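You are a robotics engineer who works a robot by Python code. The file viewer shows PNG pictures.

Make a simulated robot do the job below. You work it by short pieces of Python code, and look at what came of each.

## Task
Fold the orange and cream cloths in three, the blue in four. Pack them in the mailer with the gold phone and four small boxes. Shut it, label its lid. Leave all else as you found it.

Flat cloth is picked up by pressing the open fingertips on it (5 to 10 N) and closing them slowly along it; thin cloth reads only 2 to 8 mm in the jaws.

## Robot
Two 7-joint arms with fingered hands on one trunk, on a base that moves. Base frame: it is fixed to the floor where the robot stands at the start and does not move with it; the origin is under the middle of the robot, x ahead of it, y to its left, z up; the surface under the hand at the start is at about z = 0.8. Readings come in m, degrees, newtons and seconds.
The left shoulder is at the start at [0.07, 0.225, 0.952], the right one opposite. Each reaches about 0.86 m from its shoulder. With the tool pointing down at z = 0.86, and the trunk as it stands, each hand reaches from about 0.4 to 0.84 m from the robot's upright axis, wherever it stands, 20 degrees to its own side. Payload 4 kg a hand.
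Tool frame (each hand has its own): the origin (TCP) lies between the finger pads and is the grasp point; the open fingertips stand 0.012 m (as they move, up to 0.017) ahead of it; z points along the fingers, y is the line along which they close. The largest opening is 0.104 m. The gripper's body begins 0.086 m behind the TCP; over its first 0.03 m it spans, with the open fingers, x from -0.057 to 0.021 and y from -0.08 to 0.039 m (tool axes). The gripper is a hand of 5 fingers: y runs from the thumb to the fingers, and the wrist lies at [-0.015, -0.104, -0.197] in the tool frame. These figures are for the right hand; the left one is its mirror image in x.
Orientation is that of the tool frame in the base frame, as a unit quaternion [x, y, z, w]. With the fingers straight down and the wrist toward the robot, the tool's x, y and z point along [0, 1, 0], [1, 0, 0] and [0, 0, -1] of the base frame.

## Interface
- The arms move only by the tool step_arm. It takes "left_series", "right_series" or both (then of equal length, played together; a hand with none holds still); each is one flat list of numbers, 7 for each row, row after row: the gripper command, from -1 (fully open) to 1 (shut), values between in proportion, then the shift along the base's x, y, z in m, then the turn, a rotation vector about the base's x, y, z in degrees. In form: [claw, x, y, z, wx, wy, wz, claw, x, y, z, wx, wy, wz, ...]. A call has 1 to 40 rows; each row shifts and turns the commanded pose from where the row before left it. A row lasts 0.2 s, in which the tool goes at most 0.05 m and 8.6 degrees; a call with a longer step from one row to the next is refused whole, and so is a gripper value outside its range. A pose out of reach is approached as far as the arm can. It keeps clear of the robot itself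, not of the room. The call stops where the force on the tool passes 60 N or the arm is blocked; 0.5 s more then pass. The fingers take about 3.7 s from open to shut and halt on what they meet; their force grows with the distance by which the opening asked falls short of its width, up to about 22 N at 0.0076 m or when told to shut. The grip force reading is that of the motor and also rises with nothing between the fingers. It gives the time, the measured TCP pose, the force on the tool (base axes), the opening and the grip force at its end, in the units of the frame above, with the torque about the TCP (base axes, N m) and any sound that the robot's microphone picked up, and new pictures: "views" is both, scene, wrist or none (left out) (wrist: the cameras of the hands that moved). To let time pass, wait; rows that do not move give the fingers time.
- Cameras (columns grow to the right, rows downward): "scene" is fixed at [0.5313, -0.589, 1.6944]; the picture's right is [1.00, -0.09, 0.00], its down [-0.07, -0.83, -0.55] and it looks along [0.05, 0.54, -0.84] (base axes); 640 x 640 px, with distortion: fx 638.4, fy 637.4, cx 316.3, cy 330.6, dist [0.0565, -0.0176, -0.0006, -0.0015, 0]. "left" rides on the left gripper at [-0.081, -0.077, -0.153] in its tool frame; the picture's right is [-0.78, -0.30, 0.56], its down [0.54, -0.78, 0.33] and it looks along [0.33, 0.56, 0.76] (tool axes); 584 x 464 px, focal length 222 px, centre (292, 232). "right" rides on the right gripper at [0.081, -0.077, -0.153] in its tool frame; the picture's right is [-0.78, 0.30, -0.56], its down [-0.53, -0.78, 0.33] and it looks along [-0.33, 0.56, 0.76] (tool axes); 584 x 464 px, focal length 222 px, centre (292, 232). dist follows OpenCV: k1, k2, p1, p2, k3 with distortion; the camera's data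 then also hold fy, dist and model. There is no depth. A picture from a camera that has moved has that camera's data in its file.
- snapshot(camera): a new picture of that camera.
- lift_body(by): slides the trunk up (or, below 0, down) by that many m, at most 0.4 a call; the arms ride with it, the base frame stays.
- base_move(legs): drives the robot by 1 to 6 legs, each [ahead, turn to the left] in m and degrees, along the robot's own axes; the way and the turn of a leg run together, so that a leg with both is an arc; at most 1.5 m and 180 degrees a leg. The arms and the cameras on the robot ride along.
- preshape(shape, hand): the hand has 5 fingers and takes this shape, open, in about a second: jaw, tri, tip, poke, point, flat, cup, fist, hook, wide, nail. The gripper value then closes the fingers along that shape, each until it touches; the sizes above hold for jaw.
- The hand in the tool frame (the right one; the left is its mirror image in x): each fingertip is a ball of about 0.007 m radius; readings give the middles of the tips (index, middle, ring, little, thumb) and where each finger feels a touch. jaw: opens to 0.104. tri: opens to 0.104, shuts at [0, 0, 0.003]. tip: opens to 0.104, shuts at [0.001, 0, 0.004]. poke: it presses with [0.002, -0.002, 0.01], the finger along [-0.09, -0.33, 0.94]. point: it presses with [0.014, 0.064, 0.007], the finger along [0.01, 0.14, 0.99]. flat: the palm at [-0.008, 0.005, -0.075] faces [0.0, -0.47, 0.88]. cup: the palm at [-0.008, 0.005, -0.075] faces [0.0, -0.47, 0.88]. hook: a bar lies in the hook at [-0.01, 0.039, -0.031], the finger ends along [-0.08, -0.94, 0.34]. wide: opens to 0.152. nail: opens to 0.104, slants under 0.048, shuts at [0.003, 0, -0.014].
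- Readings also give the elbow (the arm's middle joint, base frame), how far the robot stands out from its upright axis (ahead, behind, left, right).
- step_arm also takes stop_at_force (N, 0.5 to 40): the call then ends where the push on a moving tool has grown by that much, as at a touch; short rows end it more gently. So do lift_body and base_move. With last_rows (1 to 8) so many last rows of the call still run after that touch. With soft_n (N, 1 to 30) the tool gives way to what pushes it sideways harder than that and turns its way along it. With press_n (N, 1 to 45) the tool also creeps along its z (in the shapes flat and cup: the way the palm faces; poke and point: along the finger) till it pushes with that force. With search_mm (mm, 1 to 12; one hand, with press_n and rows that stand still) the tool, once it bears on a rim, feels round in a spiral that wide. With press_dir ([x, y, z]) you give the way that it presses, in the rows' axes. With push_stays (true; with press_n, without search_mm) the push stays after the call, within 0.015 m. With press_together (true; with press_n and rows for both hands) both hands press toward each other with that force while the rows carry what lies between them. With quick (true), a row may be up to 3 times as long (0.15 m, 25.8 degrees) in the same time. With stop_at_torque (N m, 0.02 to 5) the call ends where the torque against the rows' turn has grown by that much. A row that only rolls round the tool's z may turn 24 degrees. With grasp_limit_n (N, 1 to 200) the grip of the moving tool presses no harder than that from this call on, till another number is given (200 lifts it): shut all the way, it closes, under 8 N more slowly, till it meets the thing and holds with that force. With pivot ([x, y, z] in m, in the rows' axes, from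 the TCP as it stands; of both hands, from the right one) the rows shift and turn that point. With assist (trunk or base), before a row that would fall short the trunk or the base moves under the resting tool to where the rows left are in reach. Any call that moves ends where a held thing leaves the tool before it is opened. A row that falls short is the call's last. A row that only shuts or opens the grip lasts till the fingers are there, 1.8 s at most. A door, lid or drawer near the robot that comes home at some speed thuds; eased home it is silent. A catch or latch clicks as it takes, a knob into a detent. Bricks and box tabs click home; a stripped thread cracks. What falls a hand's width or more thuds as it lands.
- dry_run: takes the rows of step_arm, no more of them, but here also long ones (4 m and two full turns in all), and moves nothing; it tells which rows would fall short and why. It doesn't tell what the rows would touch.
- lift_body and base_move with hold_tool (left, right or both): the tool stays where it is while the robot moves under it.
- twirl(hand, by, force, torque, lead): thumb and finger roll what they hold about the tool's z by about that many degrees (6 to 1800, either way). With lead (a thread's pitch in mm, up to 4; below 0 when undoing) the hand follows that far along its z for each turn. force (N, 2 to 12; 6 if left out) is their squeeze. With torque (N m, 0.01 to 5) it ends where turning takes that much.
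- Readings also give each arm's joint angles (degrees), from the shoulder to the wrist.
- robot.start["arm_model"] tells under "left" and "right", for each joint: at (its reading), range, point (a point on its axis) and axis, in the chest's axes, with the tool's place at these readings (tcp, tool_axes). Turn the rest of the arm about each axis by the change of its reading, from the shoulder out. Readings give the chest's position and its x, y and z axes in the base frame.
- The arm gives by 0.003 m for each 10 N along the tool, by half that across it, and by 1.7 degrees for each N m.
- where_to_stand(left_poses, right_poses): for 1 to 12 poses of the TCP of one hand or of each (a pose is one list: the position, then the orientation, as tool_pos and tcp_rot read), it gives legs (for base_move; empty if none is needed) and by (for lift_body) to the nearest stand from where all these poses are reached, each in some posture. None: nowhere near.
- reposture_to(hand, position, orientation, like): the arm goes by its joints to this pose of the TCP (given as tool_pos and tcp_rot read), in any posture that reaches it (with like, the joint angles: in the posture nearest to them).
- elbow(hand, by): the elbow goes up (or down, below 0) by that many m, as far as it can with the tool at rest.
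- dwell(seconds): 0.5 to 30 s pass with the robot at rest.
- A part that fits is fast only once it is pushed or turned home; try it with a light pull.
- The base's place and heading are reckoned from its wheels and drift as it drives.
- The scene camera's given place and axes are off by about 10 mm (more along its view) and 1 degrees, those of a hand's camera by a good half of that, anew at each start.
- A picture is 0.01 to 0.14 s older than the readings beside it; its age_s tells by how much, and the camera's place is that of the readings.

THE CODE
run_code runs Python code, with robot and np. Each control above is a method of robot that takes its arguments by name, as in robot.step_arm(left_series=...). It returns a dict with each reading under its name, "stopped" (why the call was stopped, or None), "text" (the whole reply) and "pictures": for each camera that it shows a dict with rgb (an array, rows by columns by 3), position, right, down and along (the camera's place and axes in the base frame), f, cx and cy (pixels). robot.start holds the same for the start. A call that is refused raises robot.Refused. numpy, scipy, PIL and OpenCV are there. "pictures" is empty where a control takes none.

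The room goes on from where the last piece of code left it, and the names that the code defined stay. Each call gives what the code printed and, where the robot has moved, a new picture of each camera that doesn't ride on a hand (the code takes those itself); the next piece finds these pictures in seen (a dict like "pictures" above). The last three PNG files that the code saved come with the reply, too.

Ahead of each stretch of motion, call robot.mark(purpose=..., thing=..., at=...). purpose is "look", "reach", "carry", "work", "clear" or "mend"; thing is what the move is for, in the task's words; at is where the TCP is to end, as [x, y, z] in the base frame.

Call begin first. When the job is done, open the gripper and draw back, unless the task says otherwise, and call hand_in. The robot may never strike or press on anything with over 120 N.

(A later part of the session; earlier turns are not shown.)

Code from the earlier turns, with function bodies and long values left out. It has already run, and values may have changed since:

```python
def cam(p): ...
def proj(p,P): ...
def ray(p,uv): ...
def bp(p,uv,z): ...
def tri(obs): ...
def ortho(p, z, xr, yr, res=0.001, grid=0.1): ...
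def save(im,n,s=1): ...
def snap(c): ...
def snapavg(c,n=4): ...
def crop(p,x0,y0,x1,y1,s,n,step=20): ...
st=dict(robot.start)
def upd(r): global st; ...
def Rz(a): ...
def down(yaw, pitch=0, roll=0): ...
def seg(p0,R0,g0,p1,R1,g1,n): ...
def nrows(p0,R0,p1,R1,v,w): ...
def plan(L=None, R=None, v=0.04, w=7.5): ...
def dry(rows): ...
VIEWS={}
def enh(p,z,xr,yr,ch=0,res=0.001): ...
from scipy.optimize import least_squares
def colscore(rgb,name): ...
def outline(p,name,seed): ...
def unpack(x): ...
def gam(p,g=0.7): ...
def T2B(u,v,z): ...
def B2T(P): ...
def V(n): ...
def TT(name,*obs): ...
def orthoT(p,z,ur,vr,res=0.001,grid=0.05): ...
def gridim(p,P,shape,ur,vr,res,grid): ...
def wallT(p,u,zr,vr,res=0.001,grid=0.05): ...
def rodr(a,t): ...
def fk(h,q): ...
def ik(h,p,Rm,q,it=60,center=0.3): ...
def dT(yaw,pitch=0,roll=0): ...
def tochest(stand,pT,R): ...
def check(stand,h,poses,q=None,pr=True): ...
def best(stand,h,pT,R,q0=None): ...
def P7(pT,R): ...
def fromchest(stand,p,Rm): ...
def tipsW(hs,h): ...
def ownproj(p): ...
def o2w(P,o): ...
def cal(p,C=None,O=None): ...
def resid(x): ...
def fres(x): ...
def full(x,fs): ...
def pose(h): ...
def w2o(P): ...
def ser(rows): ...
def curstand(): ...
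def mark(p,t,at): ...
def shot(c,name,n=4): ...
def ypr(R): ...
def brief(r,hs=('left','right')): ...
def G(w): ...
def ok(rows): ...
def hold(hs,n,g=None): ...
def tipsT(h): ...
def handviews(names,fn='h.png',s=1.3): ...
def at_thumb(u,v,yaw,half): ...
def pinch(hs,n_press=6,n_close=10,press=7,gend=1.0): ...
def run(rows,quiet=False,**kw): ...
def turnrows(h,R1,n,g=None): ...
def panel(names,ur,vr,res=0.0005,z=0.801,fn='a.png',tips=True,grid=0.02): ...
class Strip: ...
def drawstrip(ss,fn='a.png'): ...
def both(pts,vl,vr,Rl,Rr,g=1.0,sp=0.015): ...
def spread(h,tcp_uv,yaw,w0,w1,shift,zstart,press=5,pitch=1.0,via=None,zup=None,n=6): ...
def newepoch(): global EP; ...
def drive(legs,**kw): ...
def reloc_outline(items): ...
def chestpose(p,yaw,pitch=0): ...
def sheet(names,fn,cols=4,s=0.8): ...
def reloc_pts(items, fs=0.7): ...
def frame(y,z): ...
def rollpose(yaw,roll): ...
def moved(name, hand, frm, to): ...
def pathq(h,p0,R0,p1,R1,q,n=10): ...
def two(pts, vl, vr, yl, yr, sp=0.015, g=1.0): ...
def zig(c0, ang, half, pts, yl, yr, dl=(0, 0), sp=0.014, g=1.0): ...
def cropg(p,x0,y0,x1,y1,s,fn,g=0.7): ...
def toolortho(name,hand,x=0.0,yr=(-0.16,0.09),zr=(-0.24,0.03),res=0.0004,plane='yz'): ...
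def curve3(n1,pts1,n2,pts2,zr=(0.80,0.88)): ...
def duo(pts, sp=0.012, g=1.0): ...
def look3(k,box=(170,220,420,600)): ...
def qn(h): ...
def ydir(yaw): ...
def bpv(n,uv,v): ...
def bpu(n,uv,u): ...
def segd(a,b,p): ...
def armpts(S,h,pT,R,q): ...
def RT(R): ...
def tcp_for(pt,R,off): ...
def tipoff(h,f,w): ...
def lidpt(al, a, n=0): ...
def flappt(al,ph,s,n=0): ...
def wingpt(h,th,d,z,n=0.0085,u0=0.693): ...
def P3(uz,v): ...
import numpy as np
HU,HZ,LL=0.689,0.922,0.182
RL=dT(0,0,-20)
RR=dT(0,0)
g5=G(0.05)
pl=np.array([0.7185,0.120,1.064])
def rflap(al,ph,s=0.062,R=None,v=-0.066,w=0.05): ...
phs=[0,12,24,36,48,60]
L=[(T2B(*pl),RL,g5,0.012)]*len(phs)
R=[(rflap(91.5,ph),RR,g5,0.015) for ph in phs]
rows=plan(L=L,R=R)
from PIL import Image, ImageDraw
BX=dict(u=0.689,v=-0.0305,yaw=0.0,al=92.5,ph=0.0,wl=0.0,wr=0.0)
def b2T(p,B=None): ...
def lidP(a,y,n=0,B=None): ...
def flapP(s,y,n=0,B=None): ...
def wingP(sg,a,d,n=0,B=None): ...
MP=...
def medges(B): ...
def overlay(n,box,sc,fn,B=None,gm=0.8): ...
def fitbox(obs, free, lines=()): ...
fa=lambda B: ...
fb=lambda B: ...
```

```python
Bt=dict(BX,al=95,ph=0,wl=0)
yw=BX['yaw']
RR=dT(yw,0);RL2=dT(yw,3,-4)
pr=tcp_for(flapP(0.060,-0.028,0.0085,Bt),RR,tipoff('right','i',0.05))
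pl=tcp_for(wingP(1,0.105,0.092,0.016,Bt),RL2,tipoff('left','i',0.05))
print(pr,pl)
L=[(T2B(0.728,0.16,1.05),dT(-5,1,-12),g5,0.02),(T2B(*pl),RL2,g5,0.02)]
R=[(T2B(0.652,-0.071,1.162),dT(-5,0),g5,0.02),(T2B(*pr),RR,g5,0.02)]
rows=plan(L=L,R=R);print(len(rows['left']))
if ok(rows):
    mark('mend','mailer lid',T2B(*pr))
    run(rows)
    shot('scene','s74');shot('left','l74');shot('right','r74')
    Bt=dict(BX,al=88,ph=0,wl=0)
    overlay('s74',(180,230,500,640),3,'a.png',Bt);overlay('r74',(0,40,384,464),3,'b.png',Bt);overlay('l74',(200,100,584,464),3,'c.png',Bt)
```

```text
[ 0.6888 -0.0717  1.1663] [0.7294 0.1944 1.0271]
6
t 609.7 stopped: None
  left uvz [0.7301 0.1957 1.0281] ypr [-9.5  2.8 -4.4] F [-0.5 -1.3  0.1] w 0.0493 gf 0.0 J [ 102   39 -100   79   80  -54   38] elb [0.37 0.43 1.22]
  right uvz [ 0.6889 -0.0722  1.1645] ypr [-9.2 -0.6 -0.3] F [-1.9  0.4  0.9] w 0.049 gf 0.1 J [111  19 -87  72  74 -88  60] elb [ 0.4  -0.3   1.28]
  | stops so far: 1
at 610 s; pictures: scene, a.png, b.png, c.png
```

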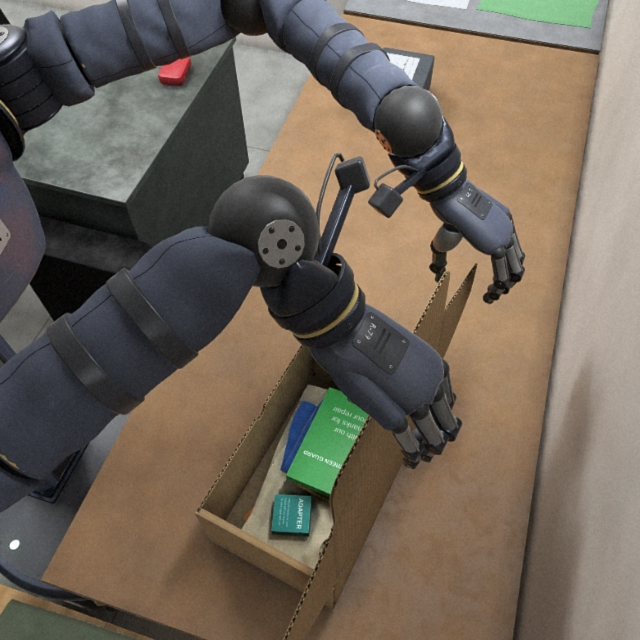

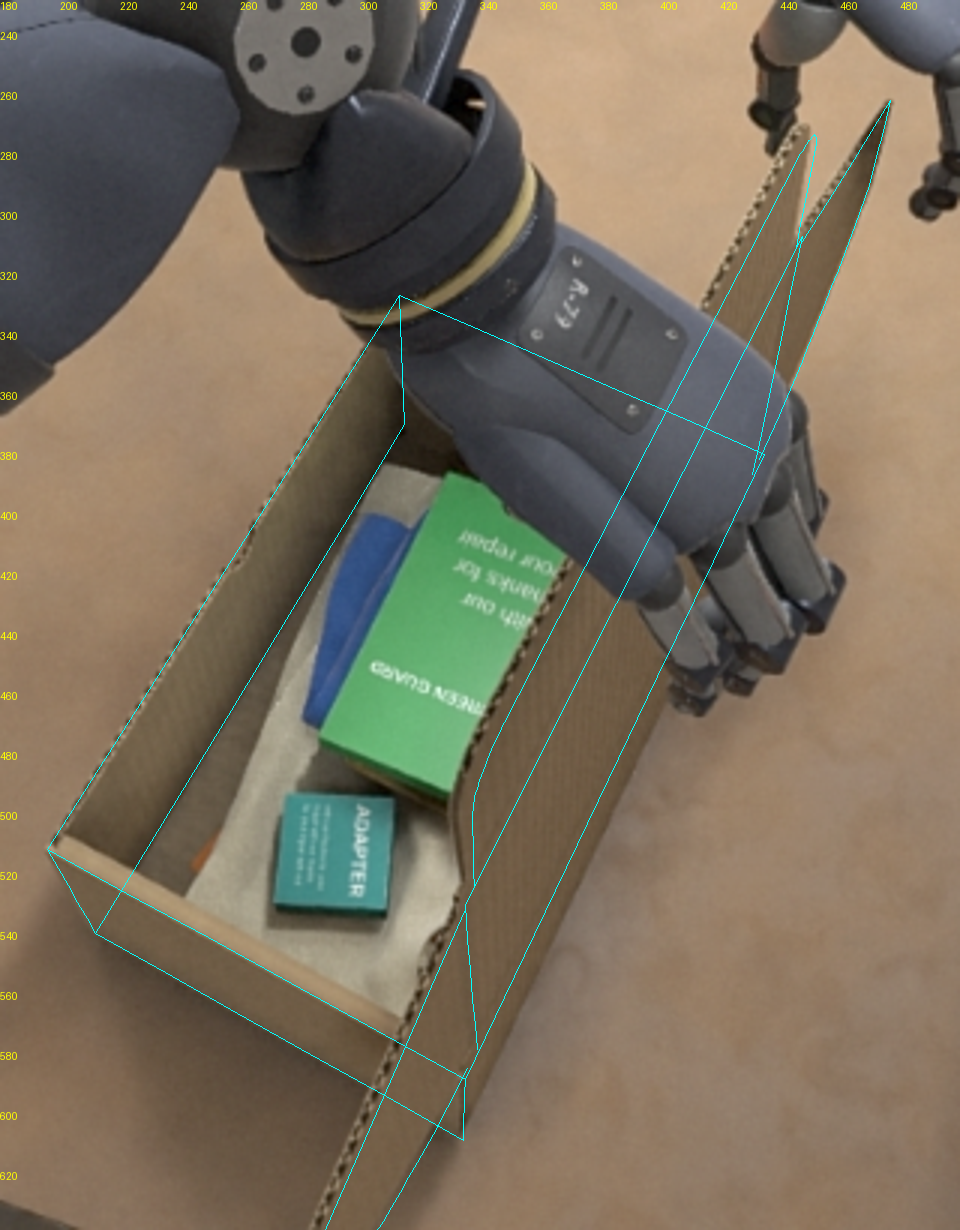

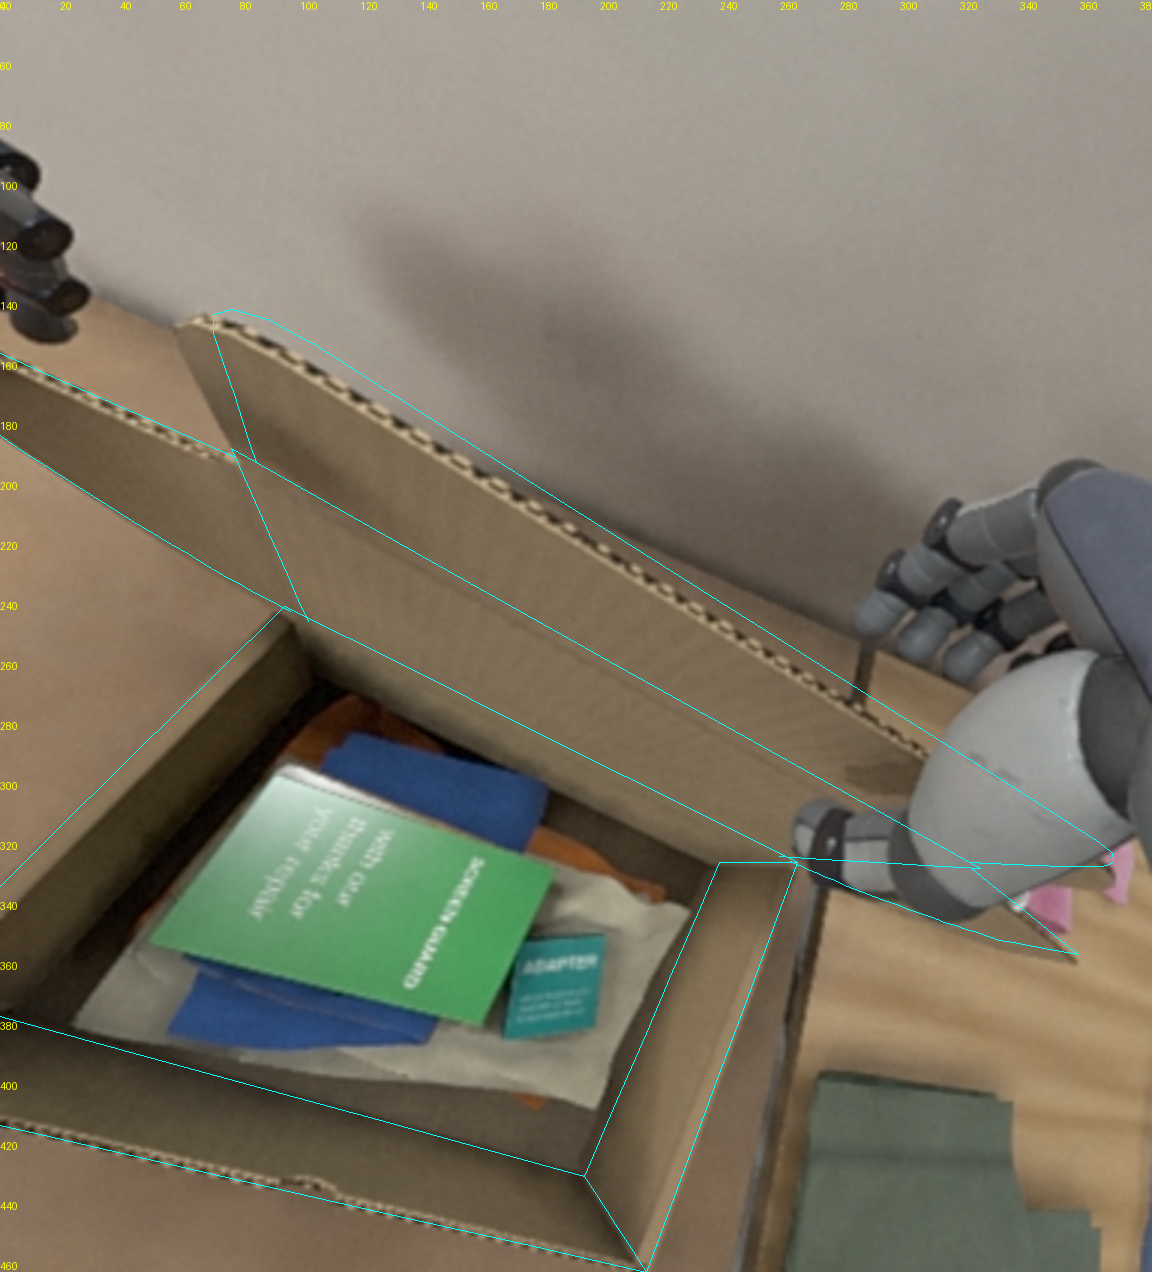

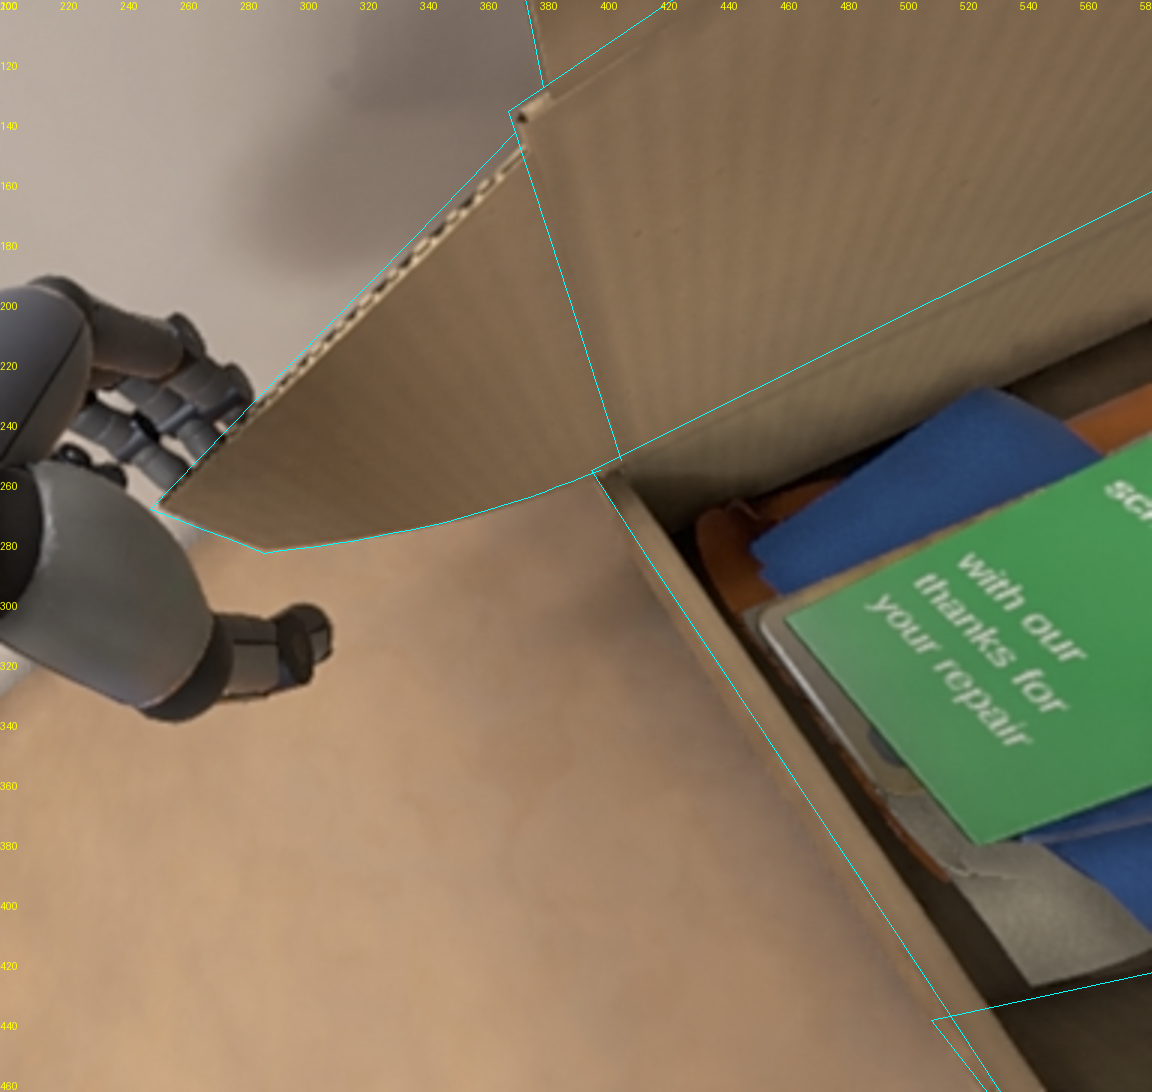

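```python
BX.update(al=87.3,ph=2.5,wl=-1)
Bt=dict(BX,al=94,ph=1,wl=0)
gc=G(0.007)
pr=flapP(0.0635,-0.034,0,Bt);print(pr)
def lwing(th,d=0.092,a=0.103,R=None,n=0.0085,B=None,w=0.05,h='left'):
    B=Bt if B is None else B;sg=1 if h=='left' else -1
    return T2B(*tcp_for(wingP(sg,a,d,n,dict(B,wl=th,wr=th)),R,tipoff(h,'i',w)))
RL3=dT(yw,3,-4)
L=[(lwing(0,R=RL3,n=0.012),RL3,g5)]
R=[(T2B(*pr),RR,gc,0.002)]
rows=plan(L=L,R=R);n1=len(rows['left'])
for th in(10,20,30,38):
    L.append((lwing(th,R=RL3),RL3,g5,0.012));R.append((T2B(*pr),RR,gc))
rows=plan(L=L,R=R);print(n1,len(rows['left']))
if ok(rows):
    mark('work','mailer left wing',L[-1][0])
    run(rows)
    shot('scene','s75');shot('left','l75');shot('right','r75')
    Bp=dict(Bt,wl=38)
    overlay('s75',(180,230,500,640),3,'a.png',Bp);overlay('r75',(0,100,384,464),3,'b.png',Bp);overlay('l75',(200,100,584,464),3,'c.png',Bp)
```

```text
[ 0.707  -0.0748  1.167 ]
10 18
t 613.8 stopped: None
  left uvz [0.6612 0.1921 1.0314] ypr [-9.3  2.9 -3.9] F [ 1.7  0.7 -1.8] w 0.0498 gf 0.0 J [ 104   47 -100   98   73  -58   50] elb [0.34 0.46 1.22]
  right uvz [ 0.7065 -0.0744  1.167 ] ypr [-9.9  0.3  0.3] F [-2.8 -0.6  1.3] w 0.0083 gf 4.0 J [110  17 -87  67  73 -86  58] elb [ 0.4  -0.29  1.28]
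  | left_touch: [[-0.0083, 0.0257, 0.0036], -, -, -, -]
  | right_touch: [-, -, [-0.0279, 0.0034, 0.0002], [-0.0432, 0.0063, -0.0121], [0.0006, -0.0031, 0.0029]]
  | stops so far: 1
at 614 s; pictures: scene, a.png, b.png, c.png
```

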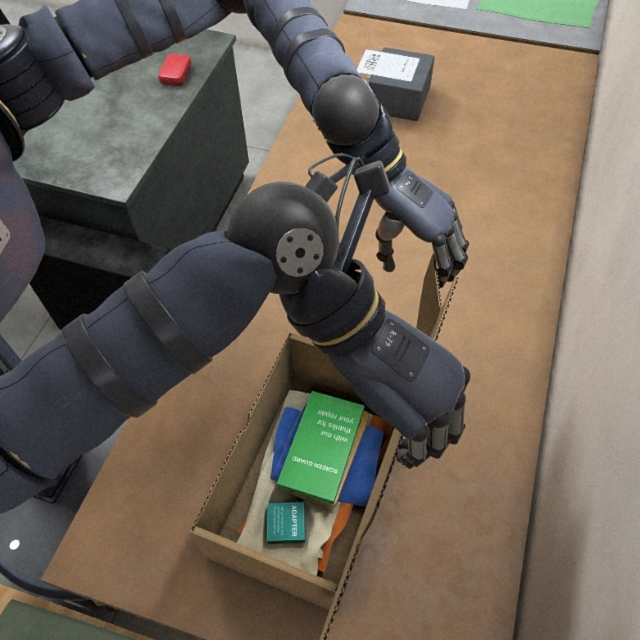

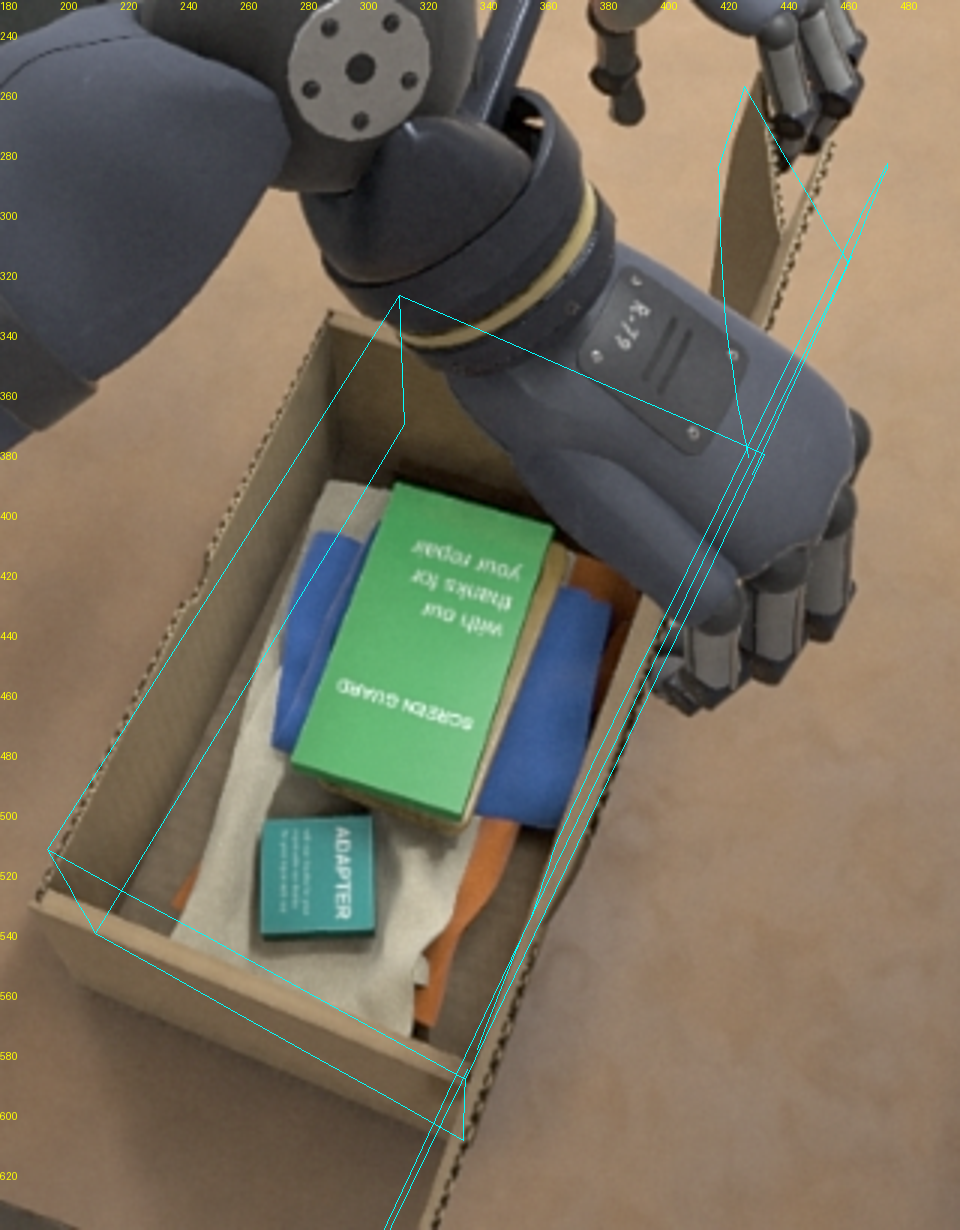

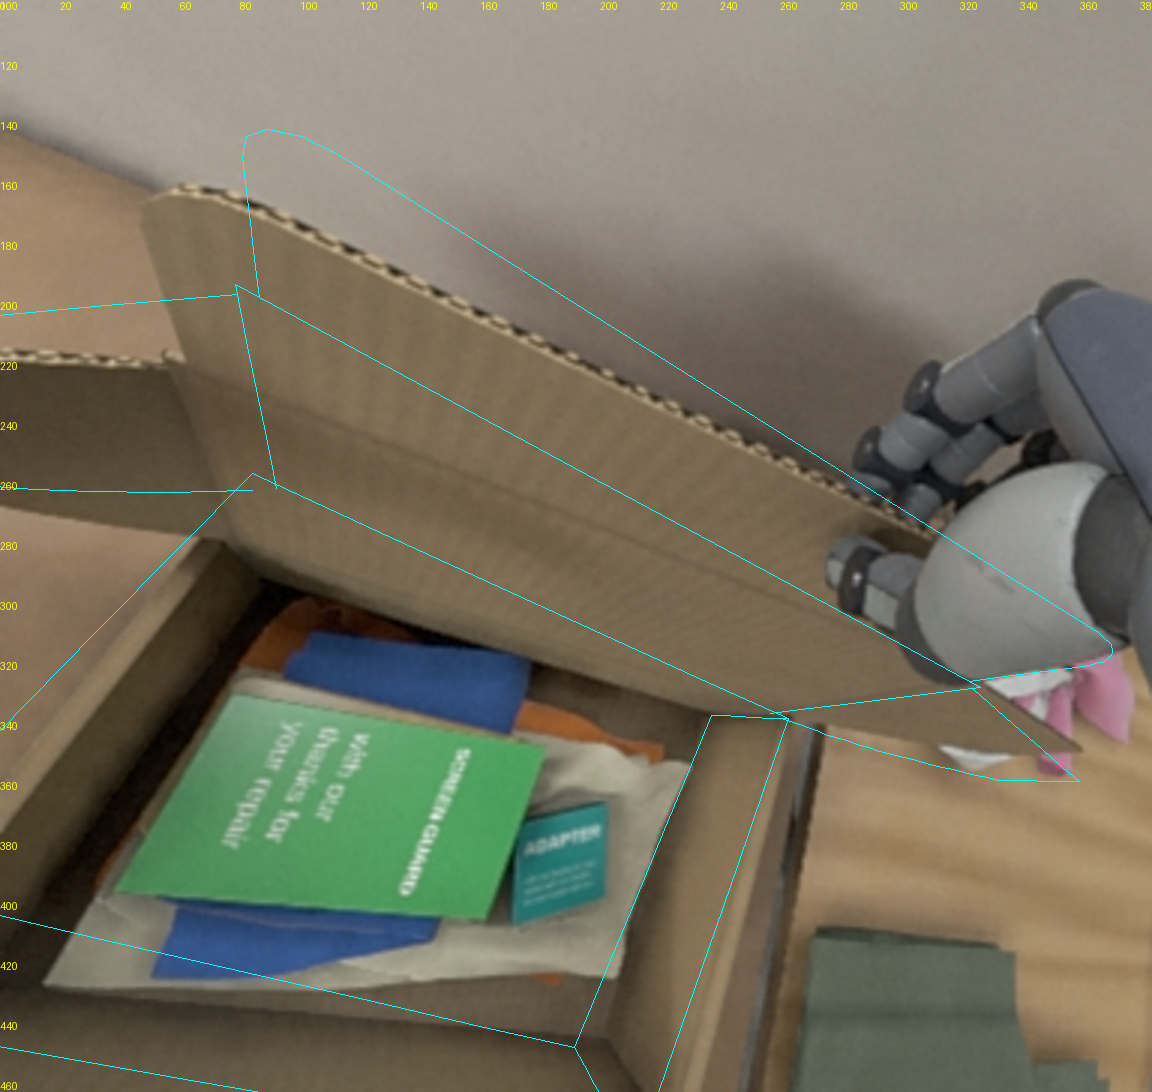

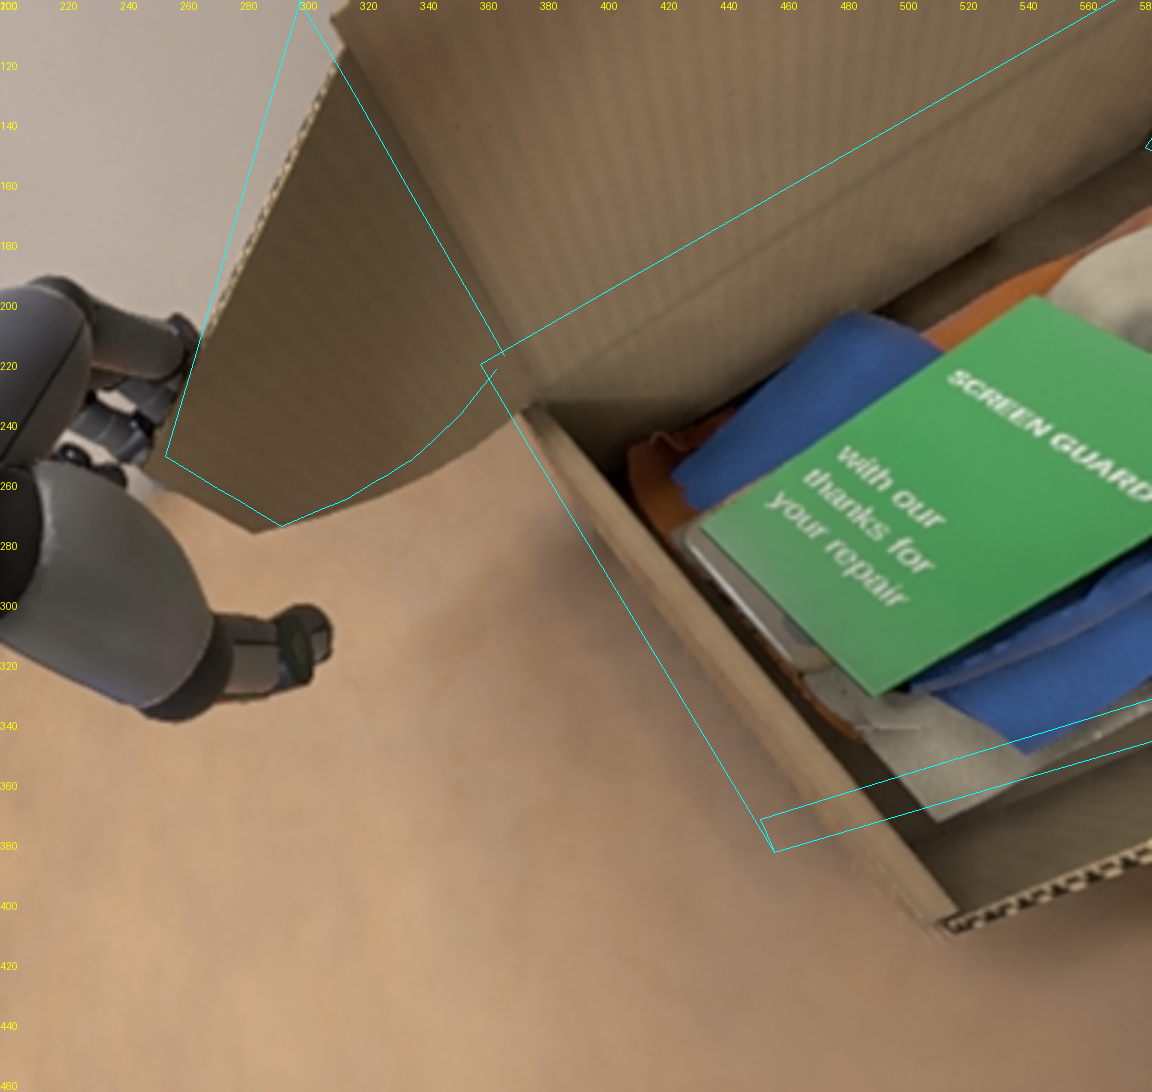

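```python
BX.update(yaw=-3,al=96,ph=0,wl=18,u=0.683,v=-0.035)
fitbox([('s75','FL',(287,331.5)),('s75','FR',(187,529.5)),('s75','FRb',(202.5,555)),('s75','wLt',(430,251.5)),
 ('r75','cL',(54,215.5)),('r75','BL',(67,277.5)),('r75','wRt',(358,347)),('l75','cL',(307.3,104)),('l75','wLb',(281.3,275.3)),('l75','BL',(369,235.5)),('l75','FL',(511.5,410.5))],['u','v','yaw','al','ph','wl','wr'],
 [('r75',fa,fb,(140,189.5)),('r75',fa,fb,(240,242))])
overlay('s75',(180,230,500,640),3,'a.png');overlay('r75',(0,100,384,464),3,'b.png');overlay('l75',(200,60,584,464),3,'c.png')
def inpanel(p,sg):
    o=wingP(sg,0,0,0);M=np.c_[wingP(sg,1,0,0)-o,wingP(sg,0,1,0)-o,wingP(sg,0,0,1)-o];return np.linalg.solve(M,p-o)
print(np.array([inpanel(t,1) for t in tipsT('left')]).round(4))
```

```text
{'u': 0.684, 'v': -0.0387, 'yaw': -4.156, 'al': 95.0957, 'ph': -1.9289, 'wl': 15.8748, 'wr': -2.4559} res [ 2.6  0.3  0.9 -1.2  2.4 -0.2  5.8  1.6  0.6  0.6  1.8 -1.5  2.1 -0.  -0.3  1.8  0.8  2.9  2.1  0.   0.2  5.8 -0.9  1.3]
[[ 0.1061  0.084   0.0062]
 [ 0.1049  0.0994  0.0119]
 [ 0.1085  0.1139  0.0183]
 [ 0.1202  0.13    0.0247]
 [ 0.0975  0.1125 -0.0525]]
at 614 s; pictures: a.png, b.png, c.png
```

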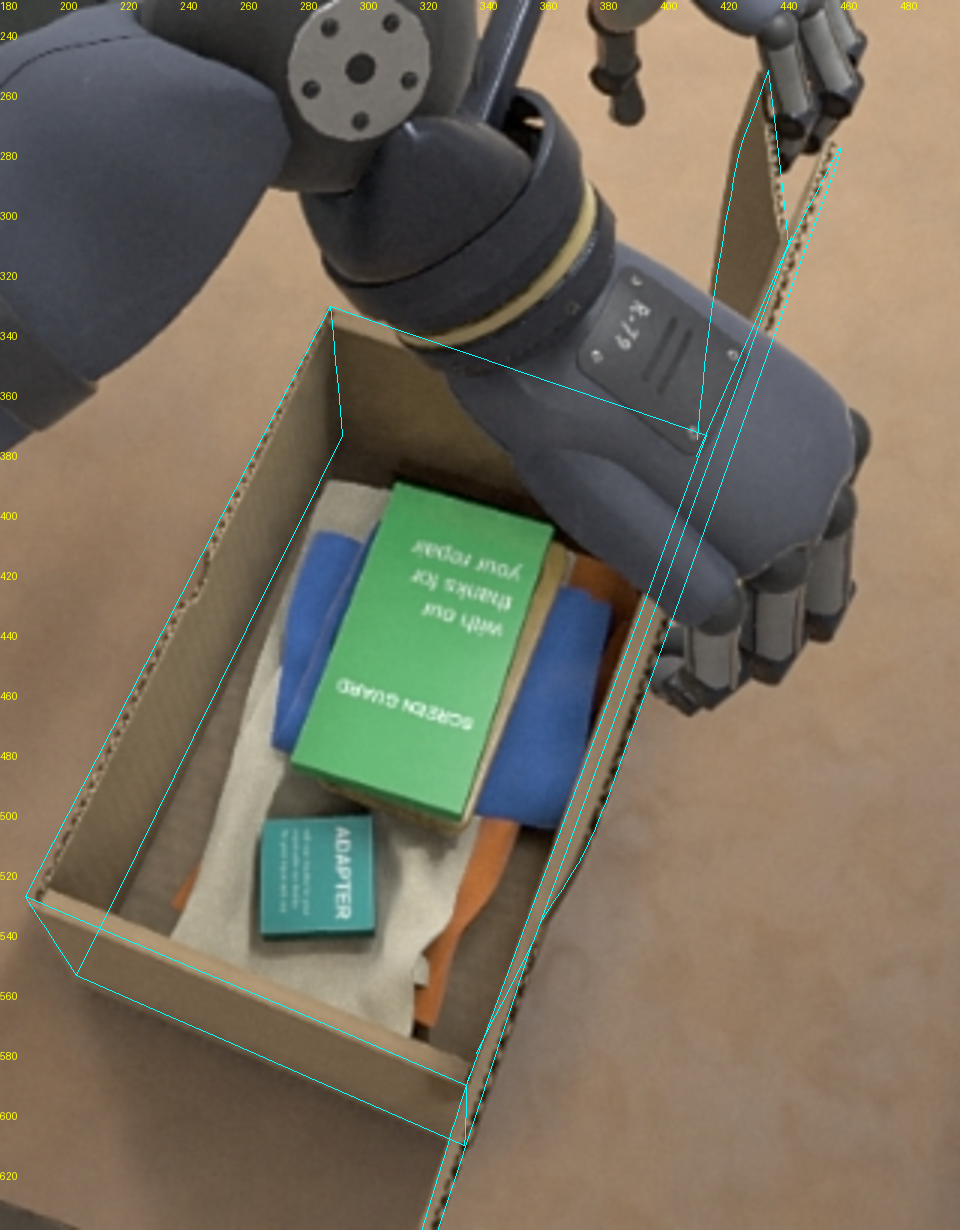

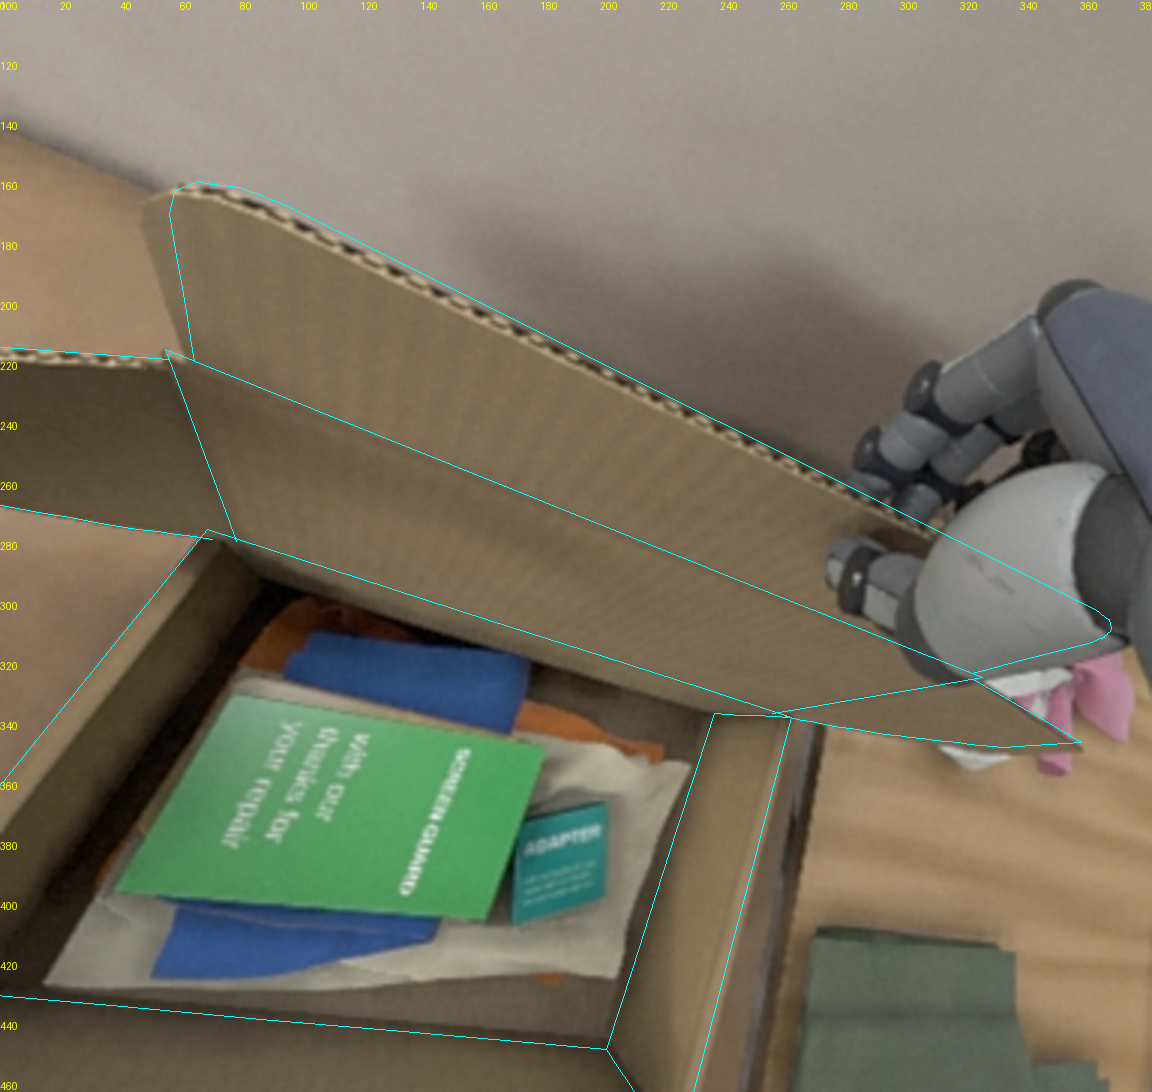

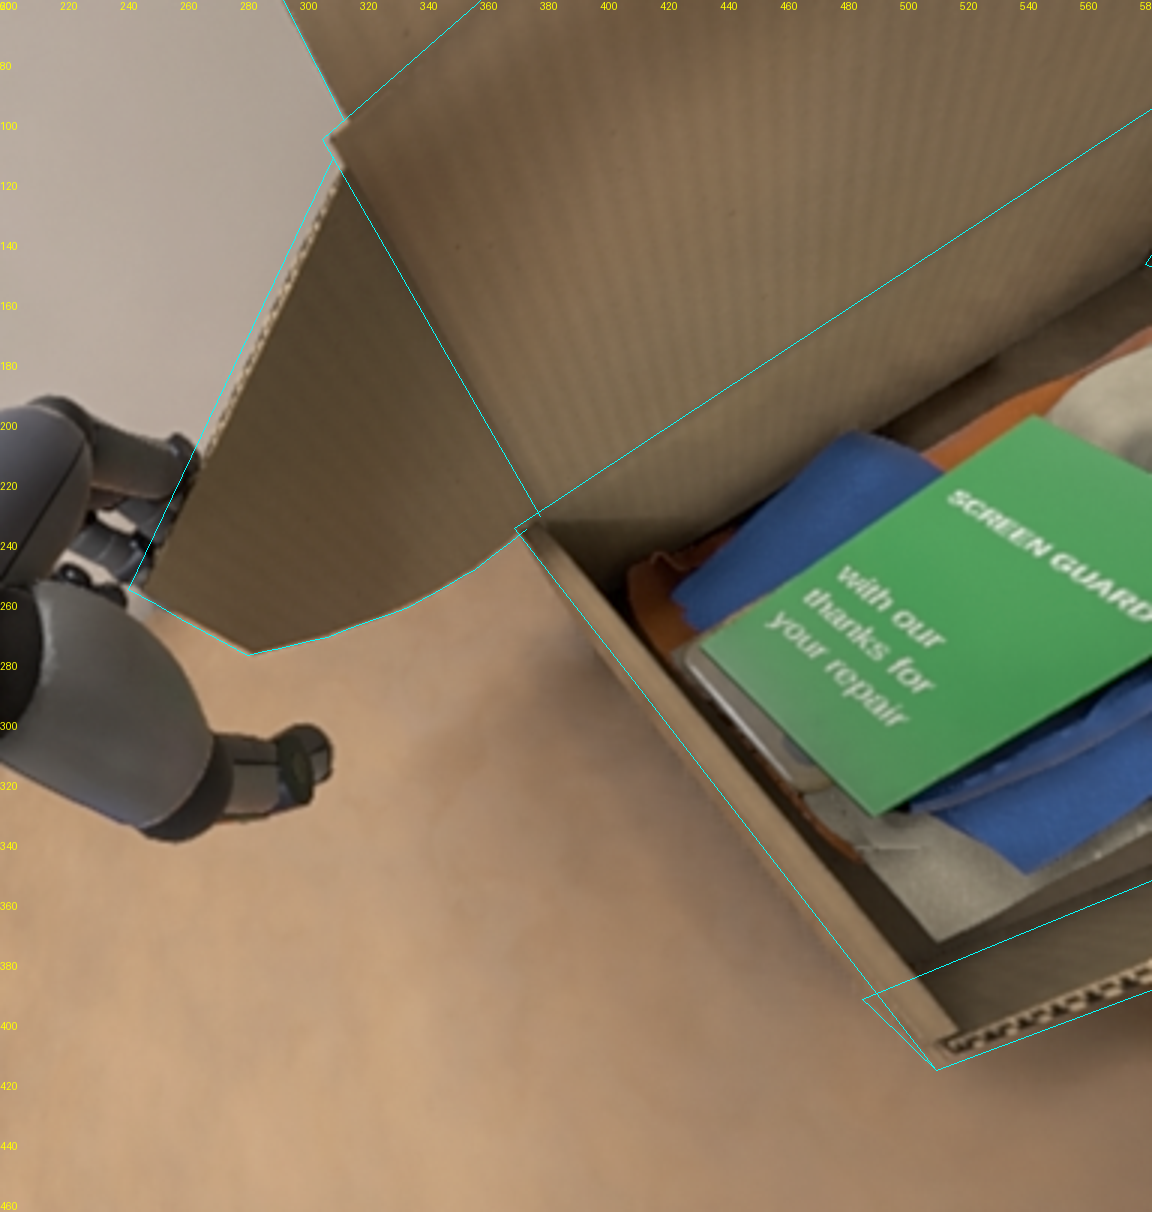

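```python
Bt=dict(BX)
L=[]
for th in(26,36,46,56,66): L.append((lwing(th,d=0.084+0.004*(th-16)/50,a=0.106,R=RL3,n=0.007),RL3,g5,0.018))
rows=plan(L=L);print(len(rows['left']))
if ok(rows):
    mark('work','mailer left wing',L[-1][0])
    run(rows)
    print('right gf',st['right_grip_force'],st['right_gripper_width'])
    shot('scene','s76');shot('left','l76');shot('right','r76')
    Bp=dict(Bt,wl=66)
    overlay('s76',(180,230,500,640),3,'a.png',Bp);overlay('r76',(0,100,384,464),3,'b.png',Bp);overlay('l76',(200,60,584,464),3,'c.png',Bp)
```

```text
5
t 615.4 stopped: None
  left uvz [0.5986 0.1567 1.0354] ypr [-9.7  3.  -3.9] F [ 1.5  1.  -0.5] w 0.0493 gf 0.1 J [ 107   48 -100  112   69  -63   63] elb [0.33 0.47 1.23]
  | left_touch: [[-0.0165, 0.0393, -0.0363], -, -, -, -]
  | right_touch: [-, -, [-0.0286, 0.002, 0.0], [-0.0429, 0.0049, -0.0117], [0.0011, -0.0054, 0.0029]]
  | stops so far: 1
right gf 0.9 0.0076
at 615 s; pictures: scene, a.png, b.png, c.png
```

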